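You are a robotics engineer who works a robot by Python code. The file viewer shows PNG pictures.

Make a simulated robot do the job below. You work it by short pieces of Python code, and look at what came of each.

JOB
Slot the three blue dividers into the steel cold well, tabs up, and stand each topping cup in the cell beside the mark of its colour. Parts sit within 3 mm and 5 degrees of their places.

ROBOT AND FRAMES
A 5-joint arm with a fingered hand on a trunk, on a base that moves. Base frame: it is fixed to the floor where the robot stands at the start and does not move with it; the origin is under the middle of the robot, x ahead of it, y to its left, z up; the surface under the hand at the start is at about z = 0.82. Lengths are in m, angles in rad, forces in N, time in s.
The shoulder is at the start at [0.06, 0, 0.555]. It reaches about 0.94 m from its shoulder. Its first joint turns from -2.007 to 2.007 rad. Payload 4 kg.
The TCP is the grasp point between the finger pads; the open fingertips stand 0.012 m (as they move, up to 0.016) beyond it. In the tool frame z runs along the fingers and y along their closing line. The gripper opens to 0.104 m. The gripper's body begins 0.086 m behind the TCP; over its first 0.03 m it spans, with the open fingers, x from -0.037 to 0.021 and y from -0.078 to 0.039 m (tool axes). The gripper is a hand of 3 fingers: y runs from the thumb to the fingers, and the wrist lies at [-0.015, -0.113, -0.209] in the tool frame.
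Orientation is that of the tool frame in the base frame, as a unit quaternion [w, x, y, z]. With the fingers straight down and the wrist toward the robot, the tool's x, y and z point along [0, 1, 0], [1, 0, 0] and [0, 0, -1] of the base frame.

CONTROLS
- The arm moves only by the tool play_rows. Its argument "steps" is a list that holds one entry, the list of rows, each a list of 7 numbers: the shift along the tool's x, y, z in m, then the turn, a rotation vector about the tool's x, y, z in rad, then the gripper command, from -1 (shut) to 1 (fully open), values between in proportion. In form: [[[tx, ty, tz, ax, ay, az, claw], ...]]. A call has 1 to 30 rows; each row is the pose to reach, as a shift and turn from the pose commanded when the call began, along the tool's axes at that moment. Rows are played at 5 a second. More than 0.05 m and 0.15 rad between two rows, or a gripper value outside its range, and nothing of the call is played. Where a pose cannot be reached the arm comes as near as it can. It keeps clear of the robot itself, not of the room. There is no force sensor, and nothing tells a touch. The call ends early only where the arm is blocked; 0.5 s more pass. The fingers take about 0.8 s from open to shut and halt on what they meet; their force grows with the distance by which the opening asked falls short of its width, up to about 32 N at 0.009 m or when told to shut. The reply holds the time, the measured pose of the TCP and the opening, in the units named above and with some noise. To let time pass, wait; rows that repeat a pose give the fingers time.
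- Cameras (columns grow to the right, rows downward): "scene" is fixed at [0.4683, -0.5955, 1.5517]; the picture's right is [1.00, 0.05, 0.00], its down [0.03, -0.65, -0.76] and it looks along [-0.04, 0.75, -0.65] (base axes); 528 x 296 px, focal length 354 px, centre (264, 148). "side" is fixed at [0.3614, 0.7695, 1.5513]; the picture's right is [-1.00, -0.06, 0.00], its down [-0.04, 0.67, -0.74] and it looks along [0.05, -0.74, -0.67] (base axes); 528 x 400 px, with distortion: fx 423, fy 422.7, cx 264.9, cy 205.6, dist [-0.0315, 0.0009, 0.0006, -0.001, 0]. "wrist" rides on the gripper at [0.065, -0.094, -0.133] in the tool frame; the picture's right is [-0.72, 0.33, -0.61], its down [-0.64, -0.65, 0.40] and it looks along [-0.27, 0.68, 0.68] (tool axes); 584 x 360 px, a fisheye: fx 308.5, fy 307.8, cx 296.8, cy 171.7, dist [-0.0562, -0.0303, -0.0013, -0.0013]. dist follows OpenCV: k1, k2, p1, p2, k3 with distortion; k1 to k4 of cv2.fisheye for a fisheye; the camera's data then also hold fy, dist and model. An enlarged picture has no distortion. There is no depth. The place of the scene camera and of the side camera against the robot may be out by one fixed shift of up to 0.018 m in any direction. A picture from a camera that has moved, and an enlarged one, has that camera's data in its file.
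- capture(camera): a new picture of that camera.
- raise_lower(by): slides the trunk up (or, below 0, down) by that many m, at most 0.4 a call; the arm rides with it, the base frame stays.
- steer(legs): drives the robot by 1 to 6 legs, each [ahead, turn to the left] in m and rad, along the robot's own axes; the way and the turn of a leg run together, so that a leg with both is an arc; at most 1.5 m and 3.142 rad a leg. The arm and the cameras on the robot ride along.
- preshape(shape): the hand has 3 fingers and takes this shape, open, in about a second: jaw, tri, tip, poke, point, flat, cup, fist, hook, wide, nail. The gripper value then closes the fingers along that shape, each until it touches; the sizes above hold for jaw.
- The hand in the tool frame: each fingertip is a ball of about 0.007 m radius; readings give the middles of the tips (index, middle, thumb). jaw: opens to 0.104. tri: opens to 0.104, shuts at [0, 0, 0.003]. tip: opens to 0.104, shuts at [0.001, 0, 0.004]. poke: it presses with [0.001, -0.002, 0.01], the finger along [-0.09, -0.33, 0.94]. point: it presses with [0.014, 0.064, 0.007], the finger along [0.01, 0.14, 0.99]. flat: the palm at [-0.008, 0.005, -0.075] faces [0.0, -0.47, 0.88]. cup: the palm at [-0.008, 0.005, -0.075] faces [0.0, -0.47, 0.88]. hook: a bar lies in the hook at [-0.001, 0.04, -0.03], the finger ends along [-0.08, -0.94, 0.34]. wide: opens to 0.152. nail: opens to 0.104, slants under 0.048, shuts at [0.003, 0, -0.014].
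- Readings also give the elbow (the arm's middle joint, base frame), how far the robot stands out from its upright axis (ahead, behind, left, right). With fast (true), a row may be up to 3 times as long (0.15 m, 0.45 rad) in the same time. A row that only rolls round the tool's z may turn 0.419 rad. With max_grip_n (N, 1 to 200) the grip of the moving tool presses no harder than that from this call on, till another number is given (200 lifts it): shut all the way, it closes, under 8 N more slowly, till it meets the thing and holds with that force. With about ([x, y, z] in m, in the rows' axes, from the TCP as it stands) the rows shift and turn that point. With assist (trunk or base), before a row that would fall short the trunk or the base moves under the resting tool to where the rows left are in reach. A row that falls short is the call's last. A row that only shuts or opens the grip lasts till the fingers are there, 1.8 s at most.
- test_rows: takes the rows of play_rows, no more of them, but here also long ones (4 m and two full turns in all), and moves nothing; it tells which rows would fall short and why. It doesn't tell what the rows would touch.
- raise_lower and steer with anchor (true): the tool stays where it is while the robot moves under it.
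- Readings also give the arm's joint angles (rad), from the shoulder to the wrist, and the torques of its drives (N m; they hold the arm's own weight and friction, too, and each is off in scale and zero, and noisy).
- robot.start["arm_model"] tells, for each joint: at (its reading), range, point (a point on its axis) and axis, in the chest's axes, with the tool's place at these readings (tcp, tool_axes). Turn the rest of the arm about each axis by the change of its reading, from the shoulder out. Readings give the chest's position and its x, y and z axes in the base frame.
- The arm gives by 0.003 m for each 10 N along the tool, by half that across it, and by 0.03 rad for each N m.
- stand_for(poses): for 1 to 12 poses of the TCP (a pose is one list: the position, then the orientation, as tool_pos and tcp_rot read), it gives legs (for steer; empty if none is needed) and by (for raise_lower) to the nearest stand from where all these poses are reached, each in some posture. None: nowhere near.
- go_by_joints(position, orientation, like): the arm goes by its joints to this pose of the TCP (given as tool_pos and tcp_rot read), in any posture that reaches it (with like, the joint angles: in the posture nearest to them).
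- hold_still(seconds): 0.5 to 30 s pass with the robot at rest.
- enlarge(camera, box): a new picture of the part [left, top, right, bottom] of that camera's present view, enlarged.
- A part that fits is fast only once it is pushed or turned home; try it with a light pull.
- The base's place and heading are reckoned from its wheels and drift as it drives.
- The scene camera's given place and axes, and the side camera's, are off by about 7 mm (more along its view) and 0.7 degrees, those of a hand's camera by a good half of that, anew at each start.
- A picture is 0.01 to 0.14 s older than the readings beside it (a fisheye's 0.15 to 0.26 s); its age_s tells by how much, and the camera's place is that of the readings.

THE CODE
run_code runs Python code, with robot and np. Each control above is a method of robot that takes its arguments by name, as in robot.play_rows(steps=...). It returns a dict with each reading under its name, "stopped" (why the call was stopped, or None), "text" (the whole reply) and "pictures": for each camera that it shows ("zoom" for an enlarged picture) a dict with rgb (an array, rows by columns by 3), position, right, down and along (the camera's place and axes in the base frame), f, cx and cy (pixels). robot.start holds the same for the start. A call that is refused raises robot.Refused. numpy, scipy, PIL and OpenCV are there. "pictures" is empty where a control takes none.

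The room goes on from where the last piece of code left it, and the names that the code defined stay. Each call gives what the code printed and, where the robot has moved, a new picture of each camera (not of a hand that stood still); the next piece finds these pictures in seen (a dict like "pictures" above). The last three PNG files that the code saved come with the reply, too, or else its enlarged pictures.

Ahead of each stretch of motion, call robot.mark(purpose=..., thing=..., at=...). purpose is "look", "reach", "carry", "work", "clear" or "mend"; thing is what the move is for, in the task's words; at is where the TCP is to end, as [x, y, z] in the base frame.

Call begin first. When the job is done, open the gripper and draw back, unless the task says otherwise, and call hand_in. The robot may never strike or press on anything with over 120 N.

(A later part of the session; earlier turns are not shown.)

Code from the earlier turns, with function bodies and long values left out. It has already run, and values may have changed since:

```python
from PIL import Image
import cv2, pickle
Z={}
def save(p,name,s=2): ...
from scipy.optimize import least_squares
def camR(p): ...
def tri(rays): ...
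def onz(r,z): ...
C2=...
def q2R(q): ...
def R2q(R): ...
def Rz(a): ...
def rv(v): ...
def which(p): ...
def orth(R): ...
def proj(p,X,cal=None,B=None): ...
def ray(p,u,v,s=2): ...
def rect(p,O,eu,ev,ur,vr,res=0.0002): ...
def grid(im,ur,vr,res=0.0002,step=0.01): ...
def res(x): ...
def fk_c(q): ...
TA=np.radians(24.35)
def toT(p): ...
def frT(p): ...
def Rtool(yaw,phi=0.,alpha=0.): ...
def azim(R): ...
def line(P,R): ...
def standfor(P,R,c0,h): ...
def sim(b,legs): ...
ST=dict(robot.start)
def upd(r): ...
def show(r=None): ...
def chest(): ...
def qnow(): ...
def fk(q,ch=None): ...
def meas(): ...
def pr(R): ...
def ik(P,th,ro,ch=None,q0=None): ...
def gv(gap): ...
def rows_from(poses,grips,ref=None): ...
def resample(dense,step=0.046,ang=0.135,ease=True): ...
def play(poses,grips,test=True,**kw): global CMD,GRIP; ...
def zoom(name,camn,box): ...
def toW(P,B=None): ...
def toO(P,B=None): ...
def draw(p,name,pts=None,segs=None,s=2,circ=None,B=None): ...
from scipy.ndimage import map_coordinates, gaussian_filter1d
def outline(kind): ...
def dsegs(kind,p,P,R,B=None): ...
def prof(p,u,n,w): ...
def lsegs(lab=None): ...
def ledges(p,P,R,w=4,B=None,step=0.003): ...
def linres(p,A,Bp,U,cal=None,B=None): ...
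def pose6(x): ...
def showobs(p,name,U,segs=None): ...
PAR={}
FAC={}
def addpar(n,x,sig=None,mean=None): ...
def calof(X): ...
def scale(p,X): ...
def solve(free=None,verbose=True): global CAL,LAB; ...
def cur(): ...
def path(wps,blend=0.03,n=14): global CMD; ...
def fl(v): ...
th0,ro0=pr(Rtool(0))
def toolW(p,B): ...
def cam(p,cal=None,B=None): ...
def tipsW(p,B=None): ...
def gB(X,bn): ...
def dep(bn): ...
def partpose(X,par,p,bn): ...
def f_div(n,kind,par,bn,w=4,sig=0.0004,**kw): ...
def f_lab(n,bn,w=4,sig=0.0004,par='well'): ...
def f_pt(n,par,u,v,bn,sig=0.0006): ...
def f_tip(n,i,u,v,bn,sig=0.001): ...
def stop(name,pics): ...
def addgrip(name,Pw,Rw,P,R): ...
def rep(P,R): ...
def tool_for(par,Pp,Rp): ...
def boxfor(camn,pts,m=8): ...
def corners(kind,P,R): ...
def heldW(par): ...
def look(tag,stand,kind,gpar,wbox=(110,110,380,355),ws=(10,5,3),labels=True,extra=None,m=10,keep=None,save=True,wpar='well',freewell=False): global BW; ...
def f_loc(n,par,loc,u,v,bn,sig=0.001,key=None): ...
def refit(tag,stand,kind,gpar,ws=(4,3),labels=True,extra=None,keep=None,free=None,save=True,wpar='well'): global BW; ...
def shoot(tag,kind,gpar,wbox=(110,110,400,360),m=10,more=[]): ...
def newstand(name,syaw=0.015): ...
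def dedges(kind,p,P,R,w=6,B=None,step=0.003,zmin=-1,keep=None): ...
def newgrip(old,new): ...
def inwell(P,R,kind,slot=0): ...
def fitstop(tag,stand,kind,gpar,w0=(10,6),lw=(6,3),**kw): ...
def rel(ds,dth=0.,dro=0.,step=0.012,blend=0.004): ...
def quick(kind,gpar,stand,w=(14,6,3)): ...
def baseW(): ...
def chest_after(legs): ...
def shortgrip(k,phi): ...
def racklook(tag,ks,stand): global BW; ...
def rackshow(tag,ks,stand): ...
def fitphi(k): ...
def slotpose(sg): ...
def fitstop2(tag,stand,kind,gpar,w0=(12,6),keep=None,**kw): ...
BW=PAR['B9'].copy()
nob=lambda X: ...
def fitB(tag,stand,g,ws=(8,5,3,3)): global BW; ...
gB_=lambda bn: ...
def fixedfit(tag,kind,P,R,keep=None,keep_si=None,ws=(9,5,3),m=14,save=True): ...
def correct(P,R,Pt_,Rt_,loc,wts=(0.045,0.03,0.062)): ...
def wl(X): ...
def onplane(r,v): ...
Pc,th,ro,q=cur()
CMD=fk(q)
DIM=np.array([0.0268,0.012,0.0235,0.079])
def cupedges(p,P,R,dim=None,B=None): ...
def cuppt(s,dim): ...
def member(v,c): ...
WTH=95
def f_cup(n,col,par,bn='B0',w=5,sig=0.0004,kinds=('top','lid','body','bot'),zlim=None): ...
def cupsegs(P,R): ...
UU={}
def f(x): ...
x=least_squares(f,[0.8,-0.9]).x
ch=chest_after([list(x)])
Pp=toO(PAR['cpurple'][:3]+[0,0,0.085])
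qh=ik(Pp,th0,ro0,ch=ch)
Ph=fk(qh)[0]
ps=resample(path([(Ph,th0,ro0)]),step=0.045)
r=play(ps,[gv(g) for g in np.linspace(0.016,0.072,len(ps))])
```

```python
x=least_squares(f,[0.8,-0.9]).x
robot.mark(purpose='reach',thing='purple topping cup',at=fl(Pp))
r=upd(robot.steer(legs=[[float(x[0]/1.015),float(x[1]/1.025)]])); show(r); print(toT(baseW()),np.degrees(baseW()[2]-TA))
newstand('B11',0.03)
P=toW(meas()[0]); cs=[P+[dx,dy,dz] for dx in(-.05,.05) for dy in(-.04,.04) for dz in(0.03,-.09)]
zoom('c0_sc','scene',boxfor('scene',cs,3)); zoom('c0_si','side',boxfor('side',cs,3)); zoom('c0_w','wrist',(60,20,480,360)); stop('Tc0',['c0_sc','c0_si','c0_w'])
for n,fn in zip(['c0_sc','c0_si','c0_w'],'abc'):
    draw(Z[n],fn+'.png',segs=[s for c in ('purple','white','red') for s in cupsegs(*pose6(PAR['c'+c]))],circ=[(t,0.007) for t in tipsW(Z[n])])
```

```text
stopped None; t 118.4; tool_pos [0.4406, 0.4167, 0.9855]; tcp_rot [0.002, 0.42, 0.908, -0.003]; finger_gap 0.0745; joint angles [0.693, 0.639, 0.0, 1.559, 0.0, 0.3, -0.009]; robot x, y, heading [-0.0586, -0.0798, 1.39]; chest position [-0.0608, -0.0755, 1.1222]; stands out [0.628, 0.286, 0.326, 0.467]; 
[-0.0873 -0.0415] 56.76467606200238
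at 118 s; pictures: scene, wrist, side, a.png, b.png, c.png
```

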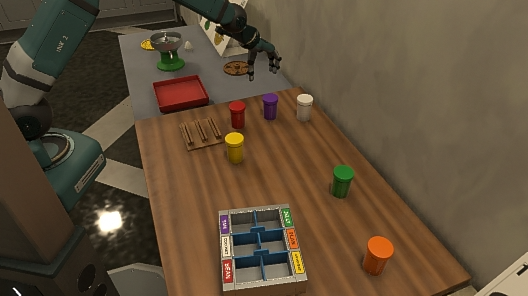

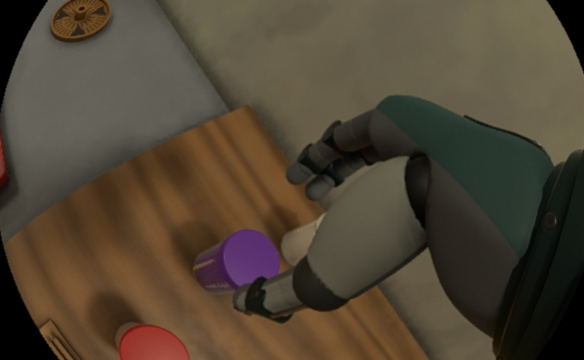

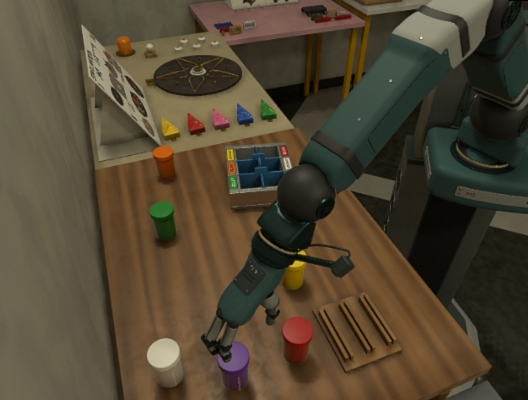

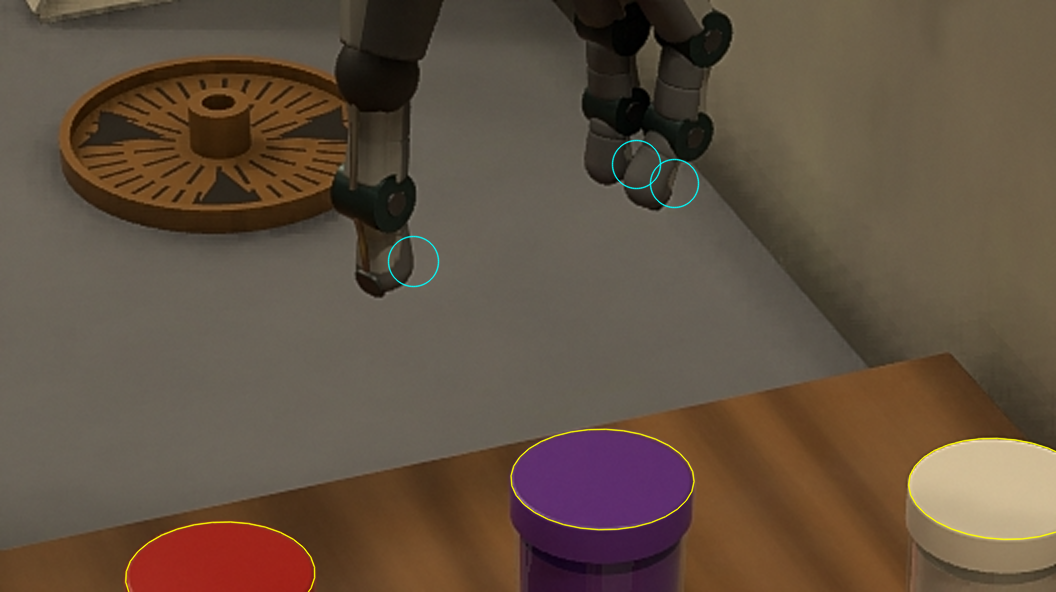

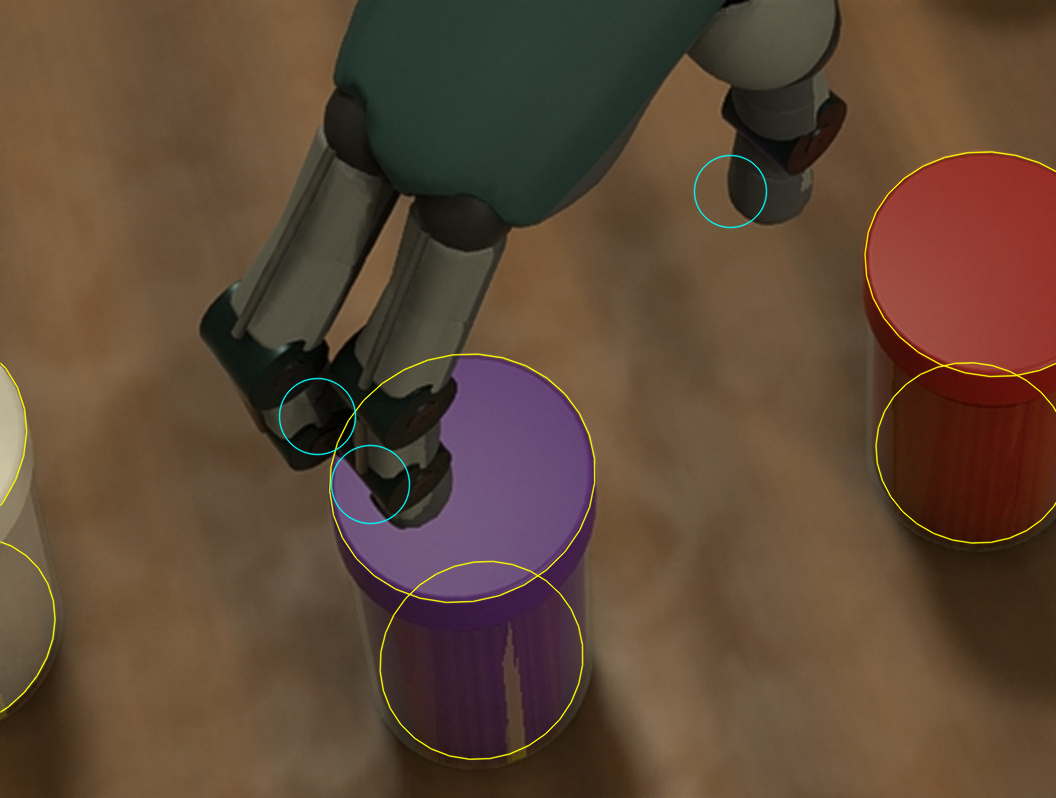

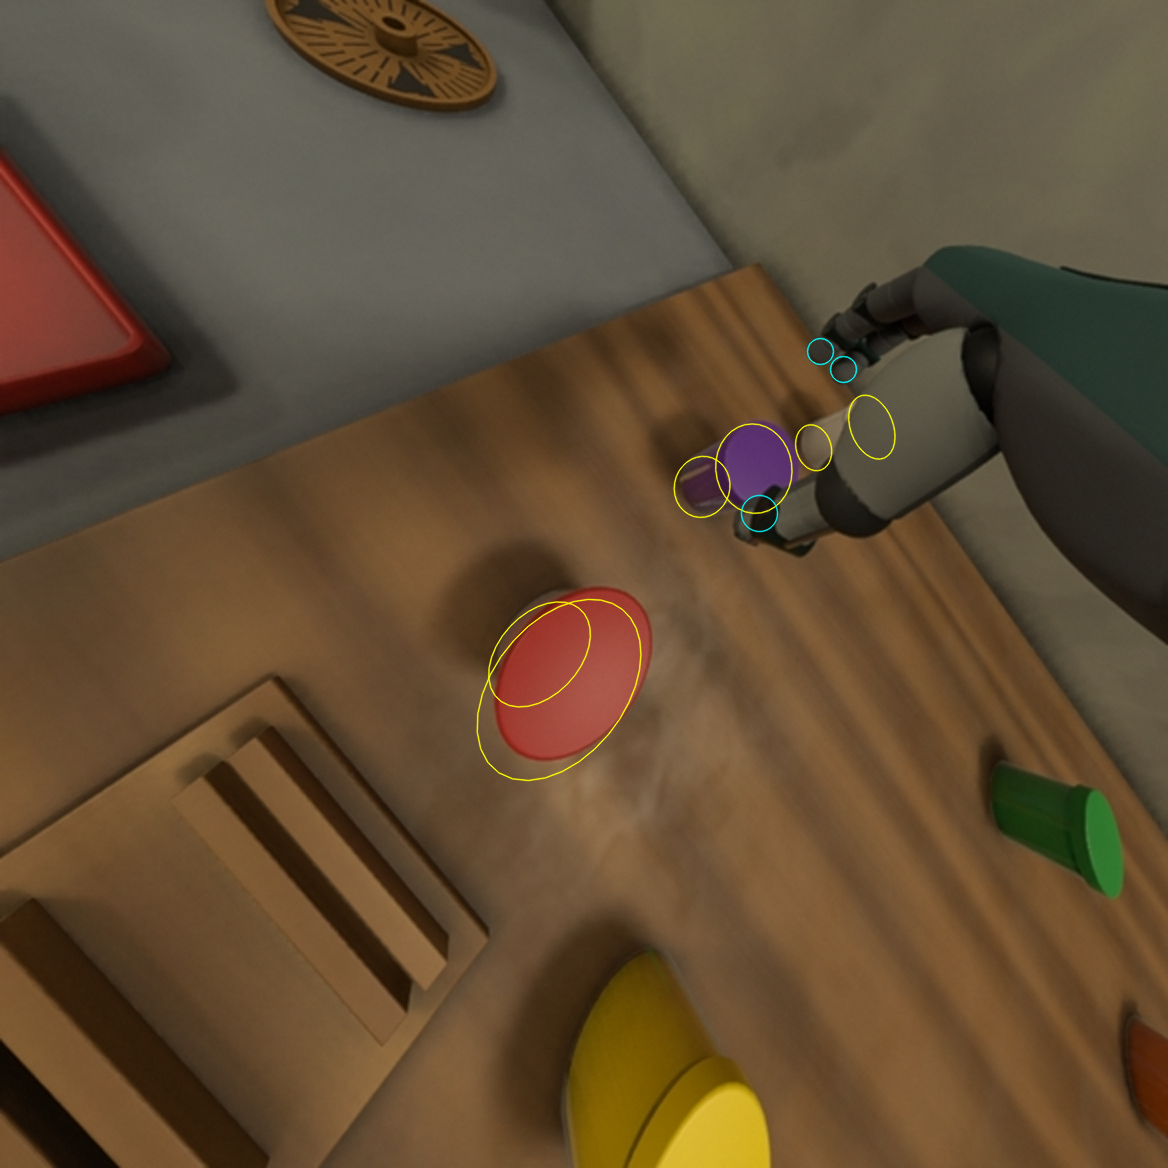

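```python
import inspect
bn=('B11','Tc0')
f_tip('c0_sc',2,385,262,bn); f_tip('c0_sc',1,648,184,bn); f_tip('c0_sc',0,608,161,bn)
f_tip('c0_si',2,770,186,bn); f_tip('c0_si',0,412,488,bn)
for c,(u,v) in dict(red=(574,673),purple=(758,465),green=(1102,843)).items(): f_pt('c0_w',c,u,v,bn,0.002)
solve(['B11'])
for w in (8,5,3):
    U=[]
    for c in ['red','purple','green','white','yellow']:
        try:
            u=f_cup('c0_w',c,'c'+c,bn,w=w,kinds=('top',)); U+=list(u); print(c,len(u))
        except Exception as e: print(c,e)
    solve(['B11','Tc0'],verbose=w==3)
B=gB(PAR,bn)
im=draw(Z['c0_w'],None,segs=sum([cupsegs(*pose6(PAR['c'+c])) for c in ['red','purple','green']],[]),B=B)
for u in U: cv2.circle(im,tuple(np.round(u*2-0.5).astype(int)),2,(255,0,255),-1)
Image.fromarray(im).save('a.png')
draw(Z['c0_sc'],'b.png',circ=[(t,0.007) for t in tipsW(Z['c0_sc'],B)],B=B)
draw(Z['c0_si'],'c.png',circ=[(t,0.007) for t in tipsW(Z['c0_si'],B)],B=B)
```

```text
B11 [-0.0033 -0.0046  0.0412  0.0003] +- [0.973  1.3439 2.2371 0.3684]
{('c0_sc', 'tip2'): (2, 0.51), ('c0_sc', 'tip1'): (2, 0.29), ('c0_sc', 'tip0'): (2, 0.64), ('c0_si', 'tip2'): (2, 0.71), ('c0_si', 'tip0'): (2, 0.28), ('c0_w', 'red'): (2, 2.88), ('c0_w', 'purple'): (2, 1.36), ('c0_w', 'green'): (2, 0.61)}
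red 26
purple 25
green 26
white 0
yellow 0
red 26
purple 23
green 26
white 0
yellow 0
red 26
purple 22
green 26
white 0
yellow 0
B11 [-0.0038 -0.004   0.0381 -0.0002] +- [1.0101 1.007  2.0162 0.3687]
Tc0 [ 0.     -0.      0.0002 -0.0009 -0.0009 -0.0001] +- [0.5    0.5    0.3687 1.6064 0.4807 1.995 ]
{('c0_sc', 'tip2'): (2, 1.38), ('c0_sc', 'tip1'): (2, 0.7), ('c0_sc', 'tip0'): (2, 1.63), ('c0_si', 'tip2'): (2, 0.97), ('c0_si', 'tip0'): (2, 0.55), ('c0_w', 'red'): (2, 2.59), ('c0_w', 'purple'): (2, 1.37), ('c0_w', 'green'): (2, 1.26), ('c0_w', 'cred'): (26, 1.2), ('c0_w', 'cpurple'): (22, 0.65), ('c0_w', 'cgreen'): (26, 0.45)}
at 118 s; pictures: a.png, b.png, c.png
```

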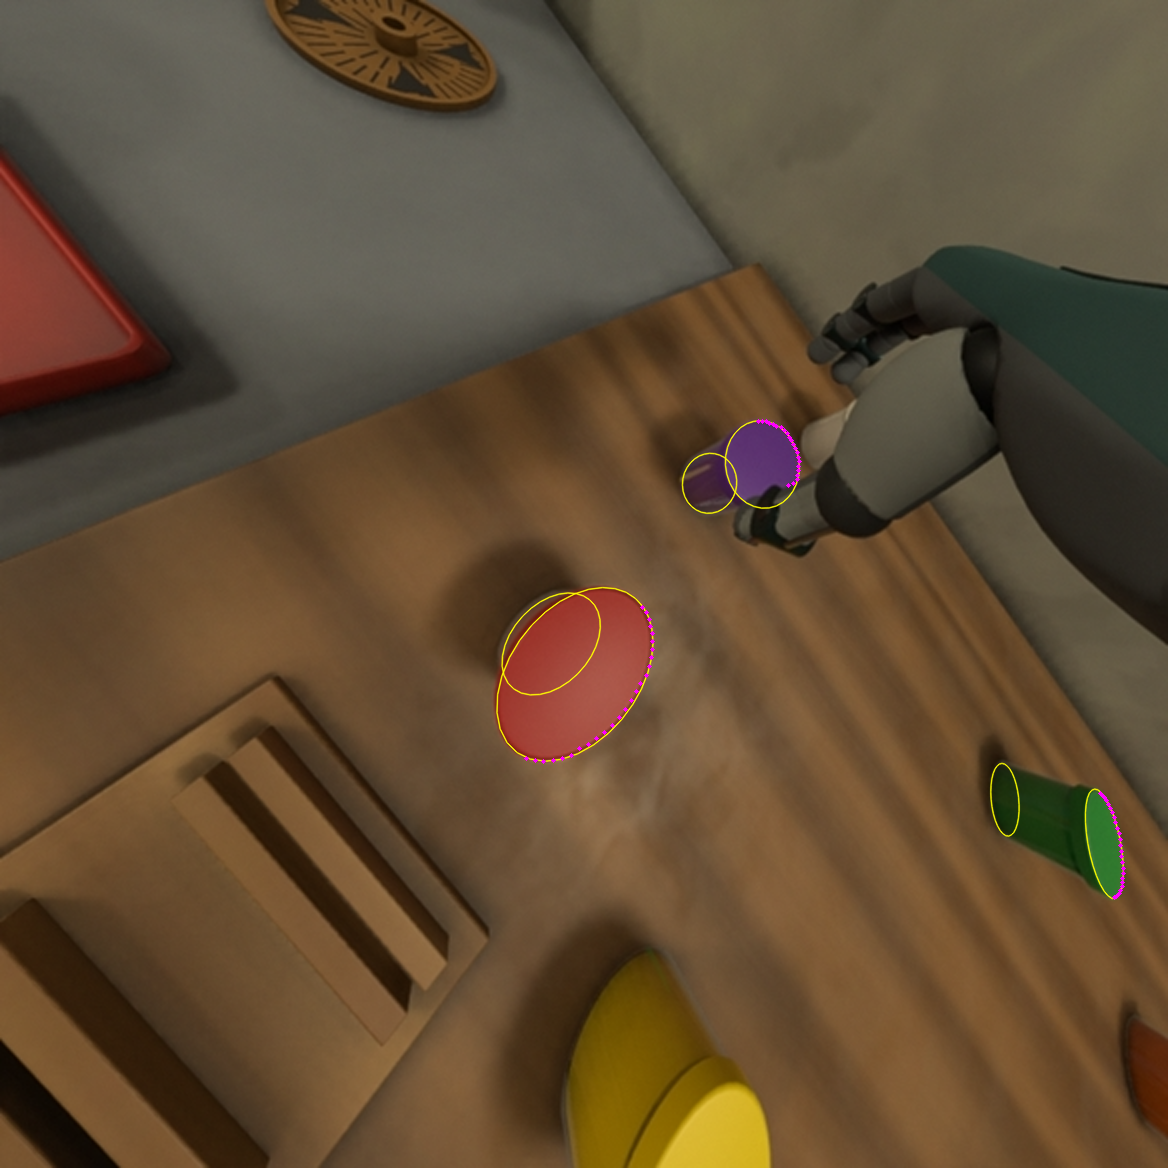

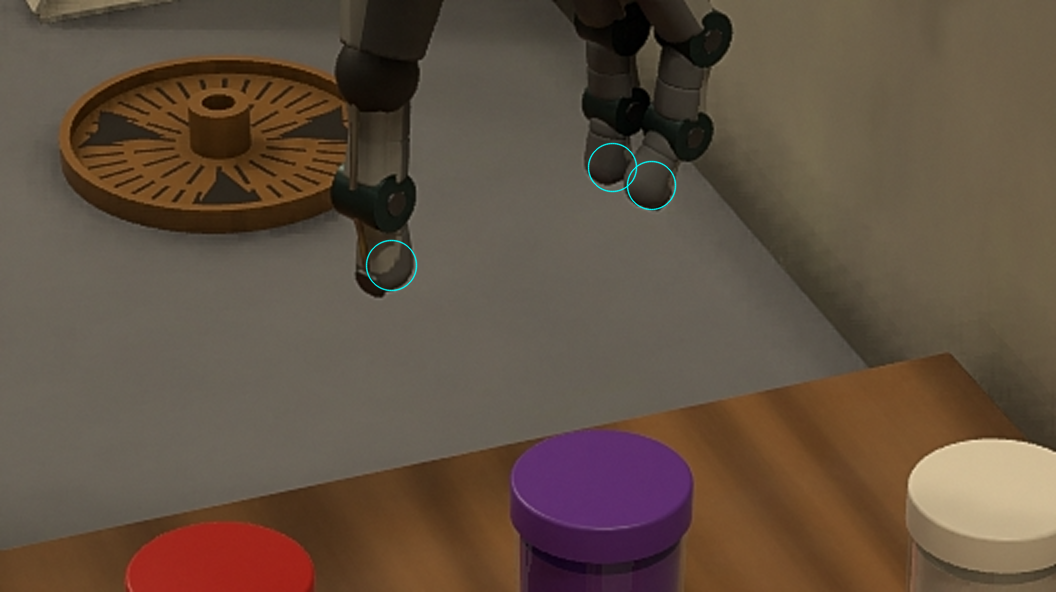

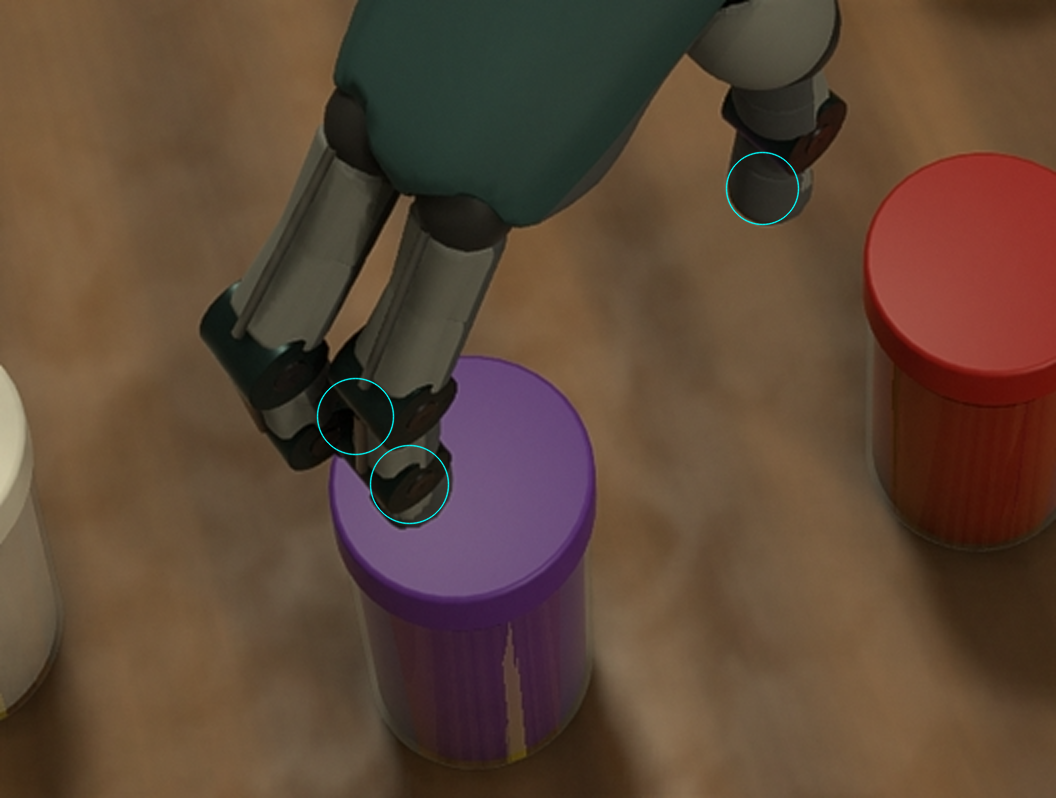

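```python
BW=PAR['B11'].copy(); 
BW=(BW+np.array([-0.0033,-0.0046,0.0412,0.0003]))/2; print(BW)
P,R=meas(); Pw_=toW(P); Rw_=Rz(BW[2])@R
print(Pw_, Rw_.T@(PAR['cpurple'][:3]-Pw_)); print(np.array(ST['fingertips']), ST['finger_gap'])
print((np.array(ST['fingertips'])))
Pw,Rw=pose6(PAR['well'])
CELL=dict(purple=(-.03,.06),white=(-.03,0),red=(-.03,-.06),green=(.03,.06),orange=(.03,0),yellow=(.03,-.06))
def cellW(c,z=0.9133):
    X=Pw+Rw@np.array([*CELL[c],0]); X[2]=z; return X
for c in ['purple','white','red']:
    q=ik(toO(cellW(c)),th0,ro0,q0=qnow()); P1,R1=fk(q); R1=Rz(BW[2])@R1
    y=Rw.T@R1[:,1]; print(c,q,'beta',np.degrees(np.arctan2(y[1],y[0])),R1[:,2])
    q=ik(toO(PAR['c'+c][:3]),th0,ro0,q0=qnow()); print(q)
print(PAR['well'])
```

```text
[-0.0036 -0.0043  0.0396  0.0001]
[0.4202 0.4295 0.9856] [-0.0272  0.0137  0.0833]
[[ 0.0057  0.0428  0.0044]
 [-0.0107  0.0432  0.0036]
 [-0.0004 -0.0436  0.0026]] 0.0745
[[ 0.0057  0.0428  0.0044]
 [-0.0107  0.0432  0.0036]
 [-0.0004 -0.0436  0.0026]]
purple [ 1.5967  0.3735  2.3129 -0.1905 -0.0003] beta -20.37506804429051 [-0.0001 -0.0001 -1.    ]
[ 0.7331  0.8109  1.5201  0.1648 -0.0003]
white [ 1.713   0.4141  2.2379 -0.1561 -0.0003] beta -27.037798525172047 [-0.0001 -0.0001 -1.    ]
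[ 0.8302  1.0848  0.9825  0.4285 -0.0003]
red [ 1.8173  0.4666  2.1399 -0.1107 -0.0003] beta -33.015148986144794 [-0.0001 -0.0001 -1.    ]
[ 0.686   0.5668  1.9987 -0.0697 -0.0003]
[ 0.4455 -0.137   0.8777  0.1905  0.      0.    ]
at 118 s; pictures: none, as the robot has not moved
```

```python
cs=[Pw+Rw@np.array([a,b,z]) for a in(-.11,.11) for b in(-.11,.11) for z in(-.05,.04)]
p=zoom('wv_sc','scene',boxfor('scene',cs,4)); im=draw(p,None)
for c in CELL:
    u=proj(p,cellW(c,0.878))*2; cv2.putText(im,c,(int(u[0])-25,int(u[1])),0,0.6,(255,255,0),1,cv2.LINE_AA)
Image.fromarray(im).save('a.png')
p=zoom('wv_si','side',boxfor('side',cs,4)); im=draw(p,None)
for c in CELL:
    u=proj(p,cellW(c,0.878))*2; cv2.putText(im,c,(int(u[0])-25,int(u[1])),0,0.6,(255,255,0),1,cv2.LINE_AA)
Image.fromarray(im).save('b.png')
save(robot.capture(camera='scene')['pictures']['scene'],'c.png')
```

```text
at 118 s; pictures: a.png, b.png, c.png
```

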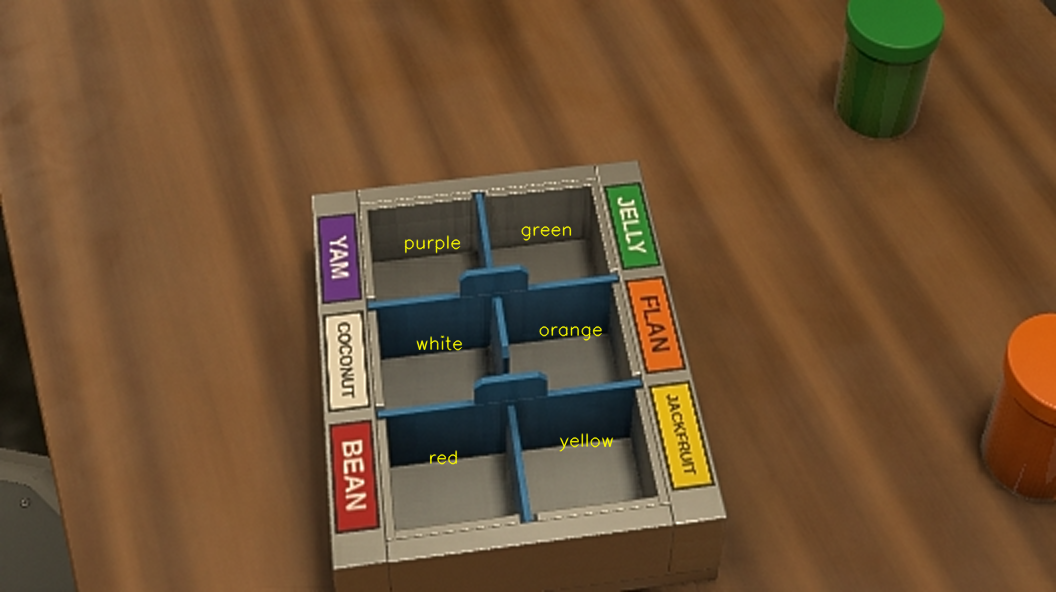

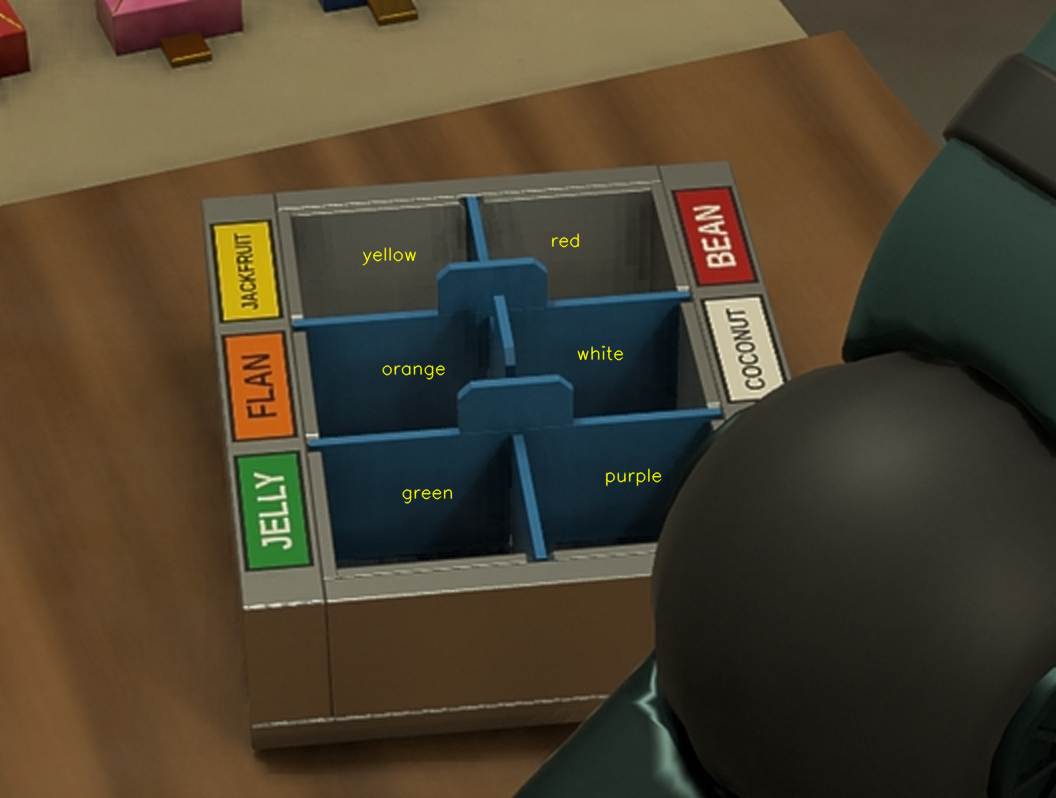

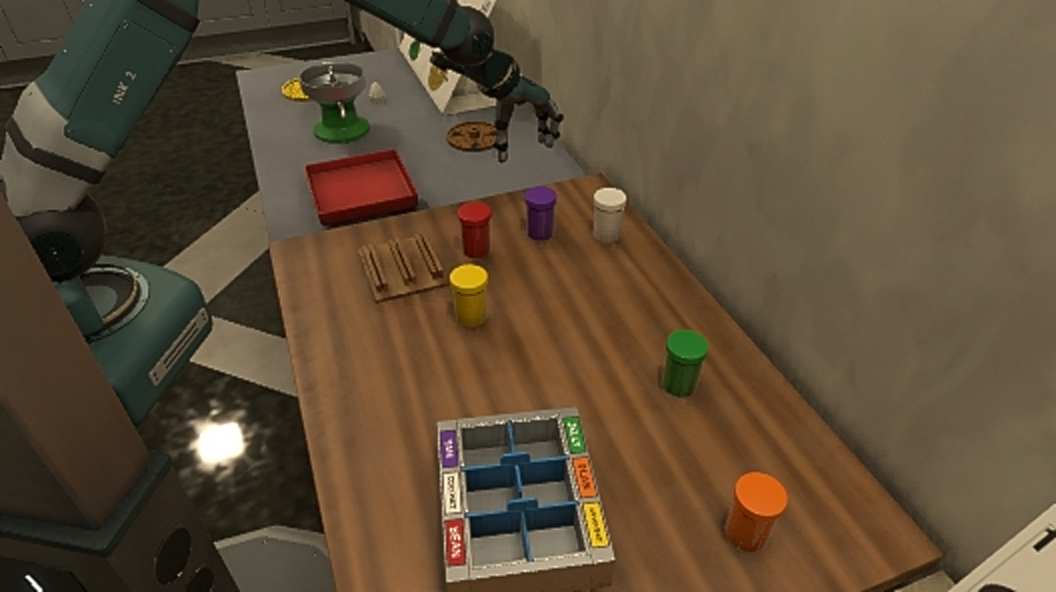

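```python
GOFF=np.array([-0.0015,0.,-0.002])   # lid-top centre in the tool frame at the grasp
def tcp_for(X,th,ro,g=GOFF,q0=None):
    "odom TCP that puts the tool-frame point g at the world point X"
    Xo=toO(X); P=Xo.copy(); q=qnow() if q0 is None else q0
    for _ in range(3):
        q=ik(P,th,ro,q0=q); P=Xo-fk(q)[1]@g
    return P
UP=np.array([0,0,1.])
Pg=tcp_for(PAR['cpurple'][:3],th0,ro0); print(Pg)
robot.mark(purpose='reach',thing='purple topping cup',at=fl(Pg))
ps=resample(path([(Pg+UP*0.04,th0,ro0),(Pg,th0,ro0)],blend=0.015),step=0.025)
r=play(ps,gv(0.0745))
def lookcup(tag,X,m=14):
    cs=[X+np.array([a,b,z]) for a in(-.04,.04) for b in(-.04,.04) for z in(-.085,.03)]
    zoom(tag+'_sc','scene',boxfor('scene',cs,m)); zoom(tag+'_si','side',boxfor('side',cs,m))
lookcup('c1',PAR['cpurple'][:3],4)
for n,fn in (('c1_sc','a.png'),('c1_si','b.png')): draw(Z[n],fn,circ=[(t,0.007) for t in tipsW(Z[n],BW)],segs=cupsegs(*pose6(PAR['cpurple'])),B=BW)
```

```text
[0.4679 0.4054 0.9003]
t 119.8 rows 5 stopped None pos [0.4687 0.4033 0.9005] err mm [ 0.8454 -2.1011  0.1702] rot err [-0.0027  0.0035 -0.006 ] gap 0.0764
at 120 s; pictures: scene, wrist, side, a.png, b.png
```

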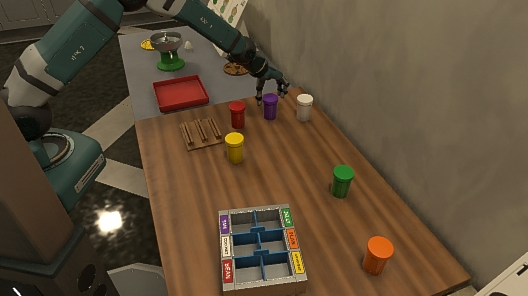

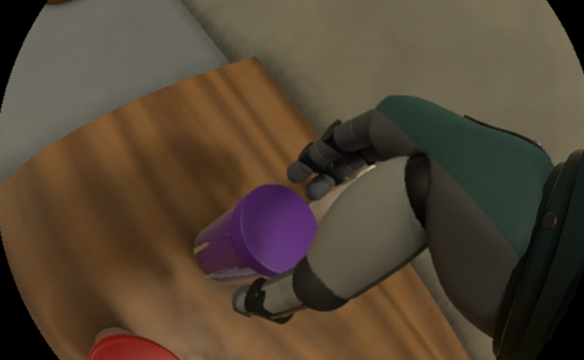

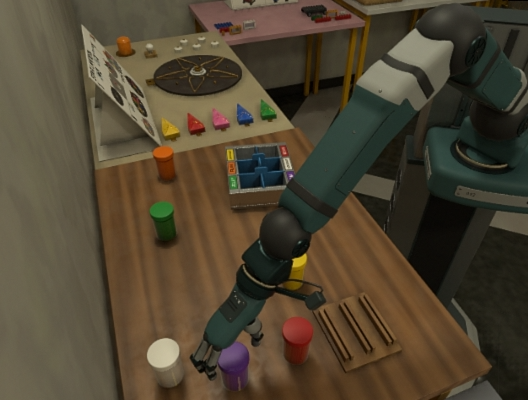

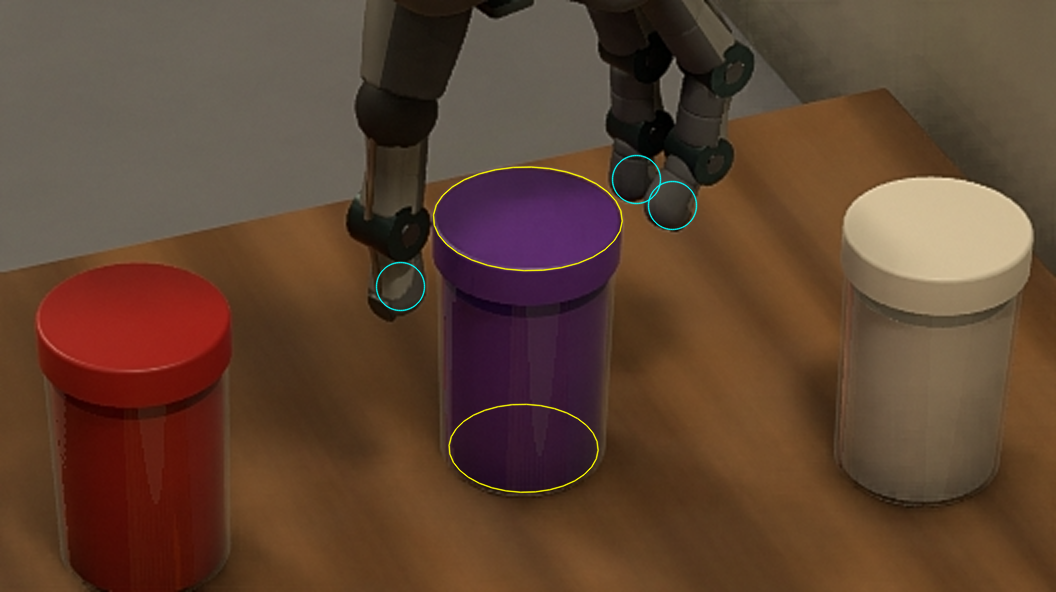

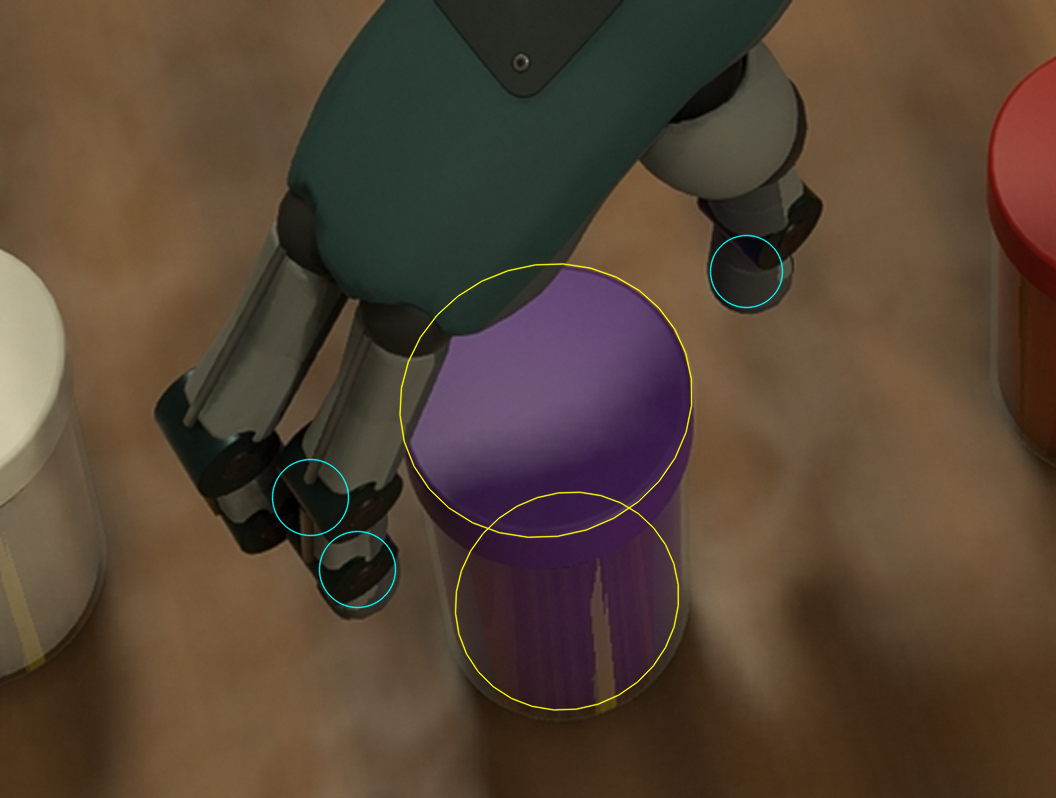

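```python
r=play([CMD],[-1.0],test=False,max_grip_n=12)
print(np.array(ST['fingertips']), ST.get('joint_torques'))
lookcup('c2',PAR['cpurple'][:3],4)
for n,fn in (('c2_sc','a.png'),('c2_si','b.png')): draw(Z[n],fn,circ=[(t,0.007) for t in tipsW(Z[n],BW)],segs=cupsegs(*pose6(PAR['cpurple'])),B=BW)
print(ST.keys())
```

```text
t 121.7 rows 1 stopped None pos [0.4686 0.4032 0.9009] err mm [ 0.7454 -2.2011  0.5702] rot err [-0.0027  0.0035 -0.006 ] gap 0.0458
[[ 0.0056  0.0294  0.0045]
 [-0.0109  0.0284  0.0038]
 [ 0.0001 -0.0327  0.0032]] None
dict_keys(['stopped', 'text', 't', 'tool_pos', 'tcp_rot', 'finger_gap', 'shape', 'fingertips', 'joint angles', 'joint torques', 'elbow', 'trunk travel left (down, up)', 'robot x, y, heading', 'stands out', 'chest position', 'chest axes', 'pictures', 'arm_model', "joints allow a turn about the tool's z of", 'cut short'])
at 122 s; pictures: scene, wrist, side, a.png, b.png
```

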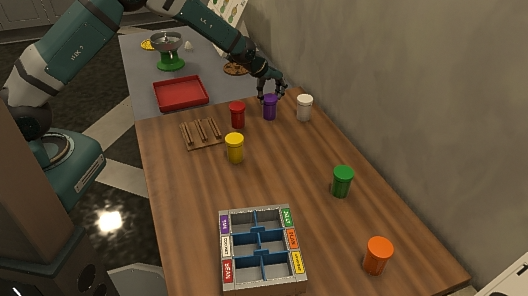

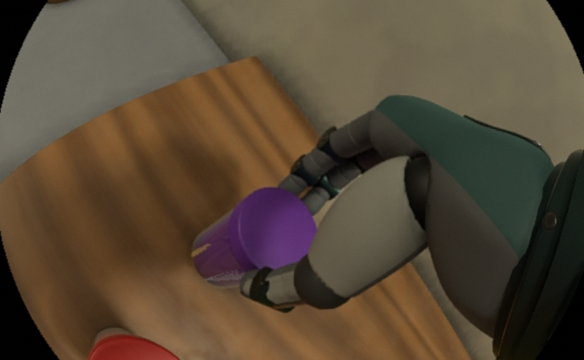

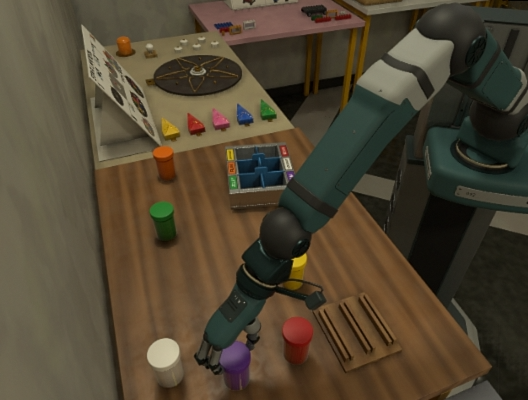

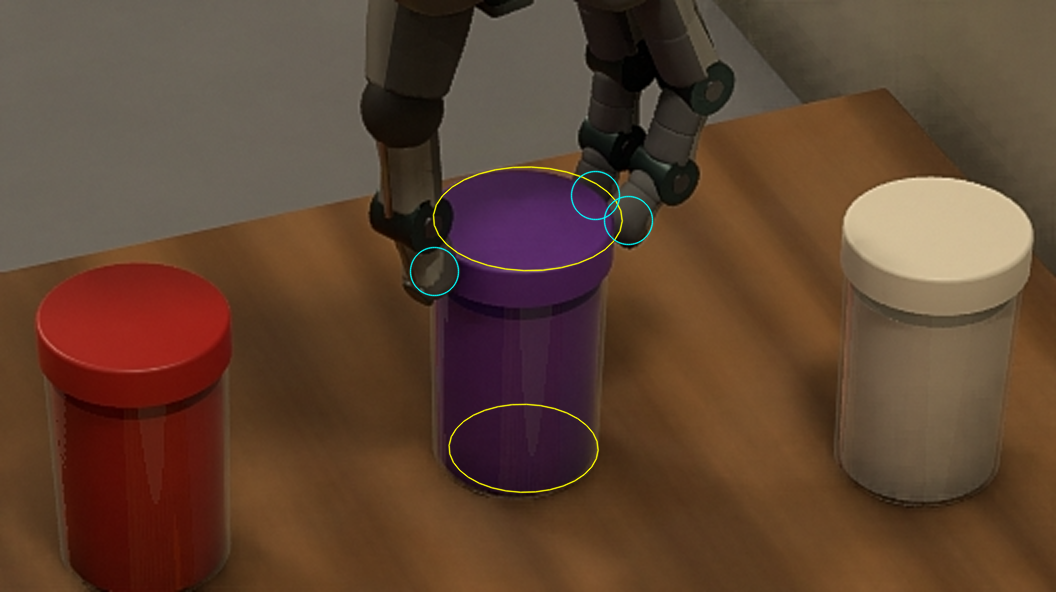

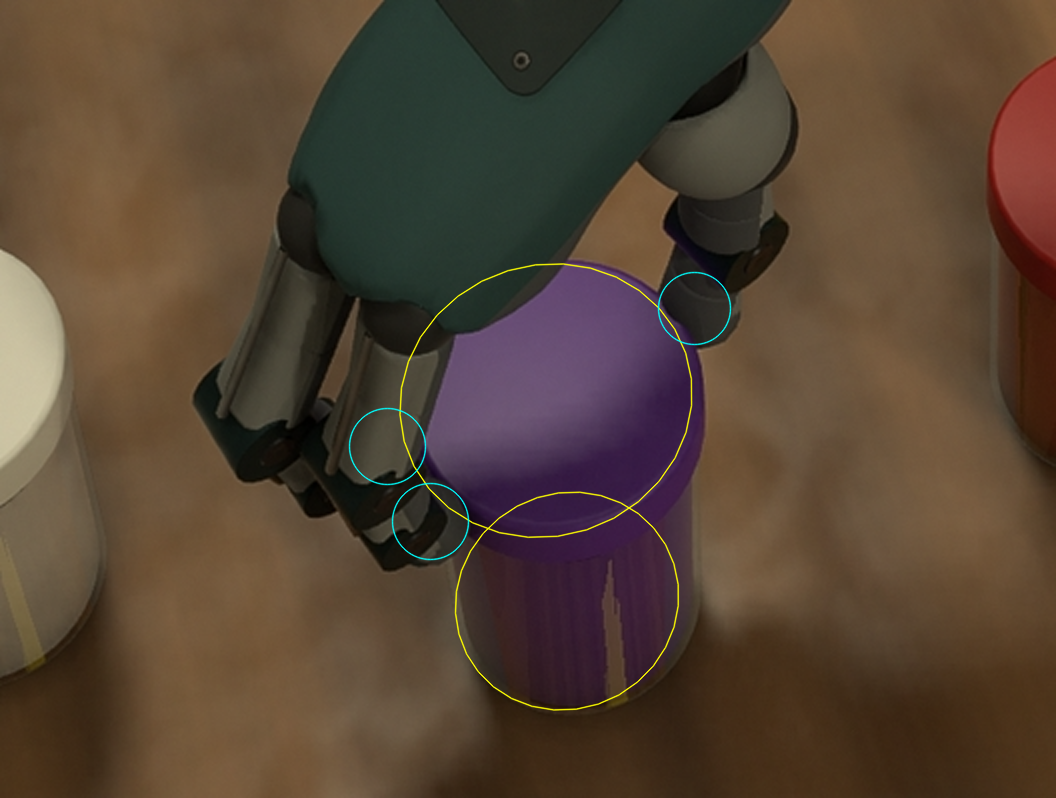

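```python
def gnow():
    t=np.array(ST['fingertips']); A=2*(t[1:,:2]-t[0,:2]); b=(t[1:,:2]**2).sum(1)-(t[0,:2]**2).sum(); c=np.linalg.solve(A,b)
    return np.array([-0.0013,c[1],-0.002])
GOFF=np.array([-0.0013,-0.0013,-0.002])
ZH=0.982
def carry(col,th,ro,zc=1.005,via=None,g=None,off=np.zeros(3)):
    P,_,_,q=cur(); g=gnow() if g is None else g
    Ph=tcp_for(cellW(col,ZH)+off,th,ro,g=g); Pe=Ph.copy(); Pe[2]-=ZH-0.9133
    robot.mark(purpose='carry',thing=col+' topping cup',at=fl(Pe))
    d=Ph-P; d[2]=0; d/=np.linalg.norm(d)
    w=[(np.r_[P[:2],zc],th,ro)]+[(toO(np.r_[v,zc]),th,ro) for v in (via or [])]+[(np.r_[Ph[:2],zc],th,ro),(Ph,th,ro)]
    ps=resample(path(w,blend=[0.05]+[0.08]*len(via or [])+[0.03]),step=0.042)
    return play(ps,-1.0)
r=carry('purple',th0,ro0,zc=0.995)
print(np.array(ST['fingertips']))
lookcup('c3',cellW('purple',ZH),6)
for n,fn in (('c3_sc','a.png'),('c3_si','b.png')): draw(Z[n],fn,circ=[(t,0.007) for t in tipsW(Z[n],BW)],segs=cupsegs(cellW('purple',ZH),np.eye(3)),B=BW)
```

```text
t 125.4 rows 15 stopped None pos [ 0.4059 -0.0933  0.9759] err mm [-0.3939  1.2775 -4.0257] rot err [-0.0002 -0.0029  0.0017] gap 0.0439
[[ 0.0072  0.0283  0.0038]
 [-0.0108  0.0271  0.0042]
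 [ 0.0001 -0.0327  0.0032]]
at 125 s; pictures: scene, wrist, side, a.png, b.png
```

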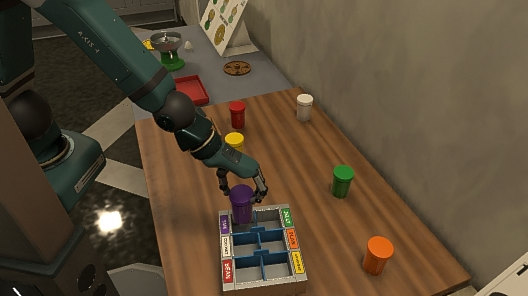

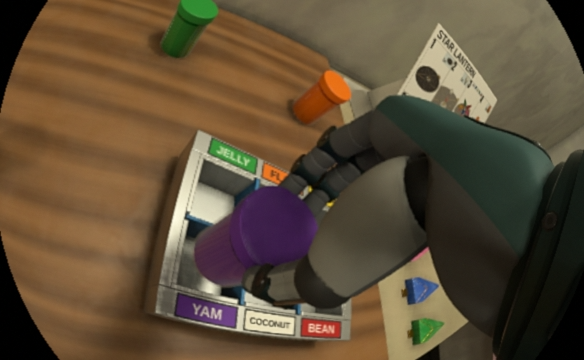

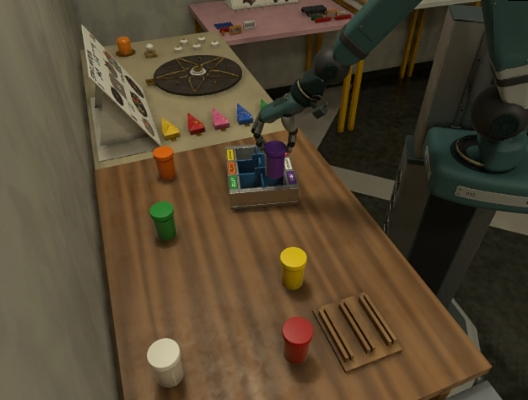

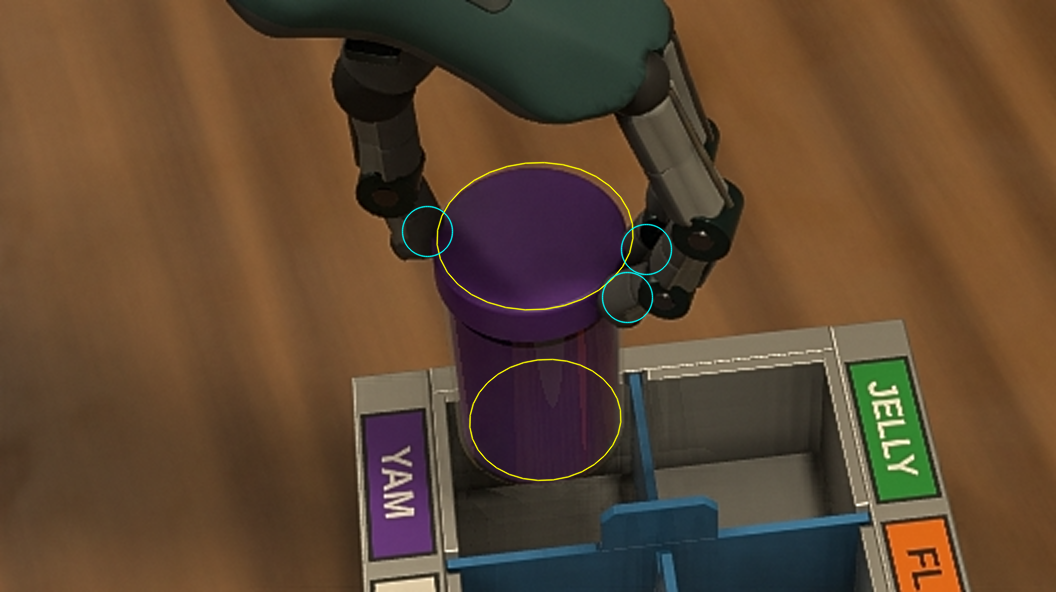

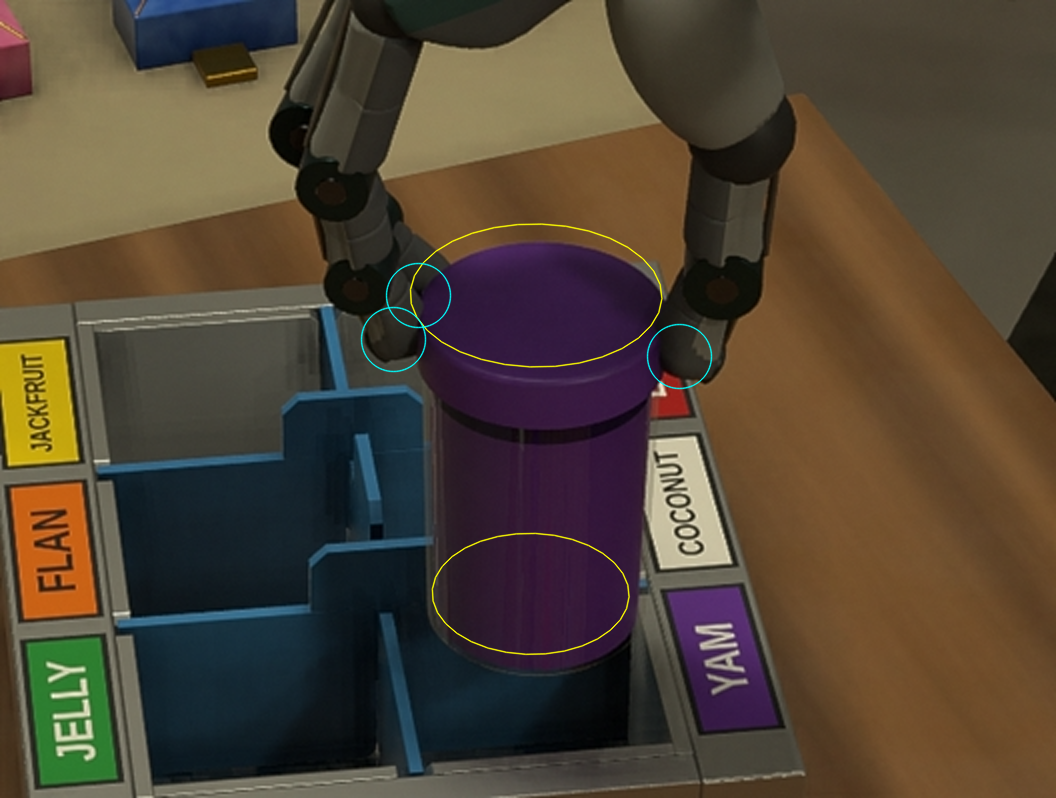

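```python
def incell(col,P,R):
    c=cellW(col); b=P-R[:,2]*0.080; f=lambda X:np.round((Rw.T@(X-c))[:2]*1000,1)
    print(col,'top uv',f(P),'bottom uv',f(b),'top z %.4f'%P[2],'tilt deg %.1f'%np.degrees(np.arccos(min(1,R[2,2]))))
def cupfit(tag,col,X0,ws=(12,6,3),kinds=('top','lid','body','bot'),zlim=None,tsig=0.03,cams=('_sc','_si'),out=True):
    par='p'+tag; addpar(par,np.r_[X0,0,0,0],[.005]*3+[1e-4,tsig,tsig]); U={}
    for w in ws:
        for s in cams: U[s]=f_cup(tag+s,col,par,'B0',w=w,kinds=kinds,zlim=zlim)
        solve([par],verbose=False)
    P,R=pose6(PAR[par]); print({k[0]:(len(f(PAR)),round(float(np.median(np.abs(f(PAR)))),2)) for k,(f,d) in FAC.items() if k[1]==par and k[0]!='pri'}); incell(col,P,R)
    if out:
        for s,fn in zip(cams,'ab'): showobs(Z[tag+s],fn+'.png',U[s],cupsegs(P,R))
    return P,R
Pm,Rm=meas(); X0=toW(Pm+Rm@gnow())
Pc,Rc=cupfit('c3','purple',X0); print('vs model',(Pc-X0)*1000)
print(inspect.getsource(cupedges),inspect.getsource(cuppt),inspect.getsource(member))
```

```text
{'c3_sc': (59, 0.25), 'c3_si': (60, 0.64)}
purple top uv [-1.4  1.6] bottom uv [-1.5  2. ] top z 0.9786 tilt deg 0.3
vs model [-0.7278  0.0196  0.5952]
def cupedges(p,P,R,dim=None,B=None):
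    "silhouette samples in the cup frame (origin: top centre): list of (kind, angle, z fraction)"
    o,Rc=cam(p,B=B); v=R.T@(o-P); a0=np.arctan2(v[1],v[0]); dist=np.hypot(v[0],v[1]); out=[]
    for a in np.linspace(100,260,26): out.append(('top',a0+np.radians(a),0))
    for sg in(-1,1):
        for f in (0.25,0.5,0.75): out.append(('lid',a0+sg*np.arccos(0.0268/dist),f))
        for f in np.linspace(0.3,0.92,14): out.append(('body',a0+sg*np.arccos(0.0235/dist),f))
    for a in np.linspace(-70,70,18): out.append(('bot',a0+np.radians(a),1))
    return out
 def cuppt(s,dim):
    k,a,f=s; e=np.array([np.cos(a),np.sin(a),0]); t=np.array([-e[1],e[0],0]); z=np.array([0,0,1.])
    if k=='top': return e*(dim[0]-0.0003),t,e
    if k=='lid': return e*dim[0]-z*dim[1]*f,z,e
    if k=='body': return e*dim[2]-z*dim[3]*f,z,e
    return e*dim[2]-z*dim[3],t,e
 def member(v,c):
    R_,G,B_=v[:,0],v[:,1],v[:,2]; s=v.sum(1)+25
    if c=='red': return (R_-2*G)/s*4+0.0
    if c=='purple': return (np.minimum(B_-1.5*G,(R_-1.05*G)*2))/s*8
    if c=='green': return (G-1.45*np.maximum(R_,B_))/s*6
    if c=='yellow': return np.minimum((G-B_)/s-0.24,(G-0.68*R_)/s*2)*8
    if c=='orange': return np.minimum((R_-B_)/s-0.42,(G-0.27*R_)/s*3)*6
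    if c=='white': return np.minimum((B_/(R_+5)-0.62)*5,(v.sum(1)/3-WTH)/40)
at 125 s; pictures: a.png, b.png
```

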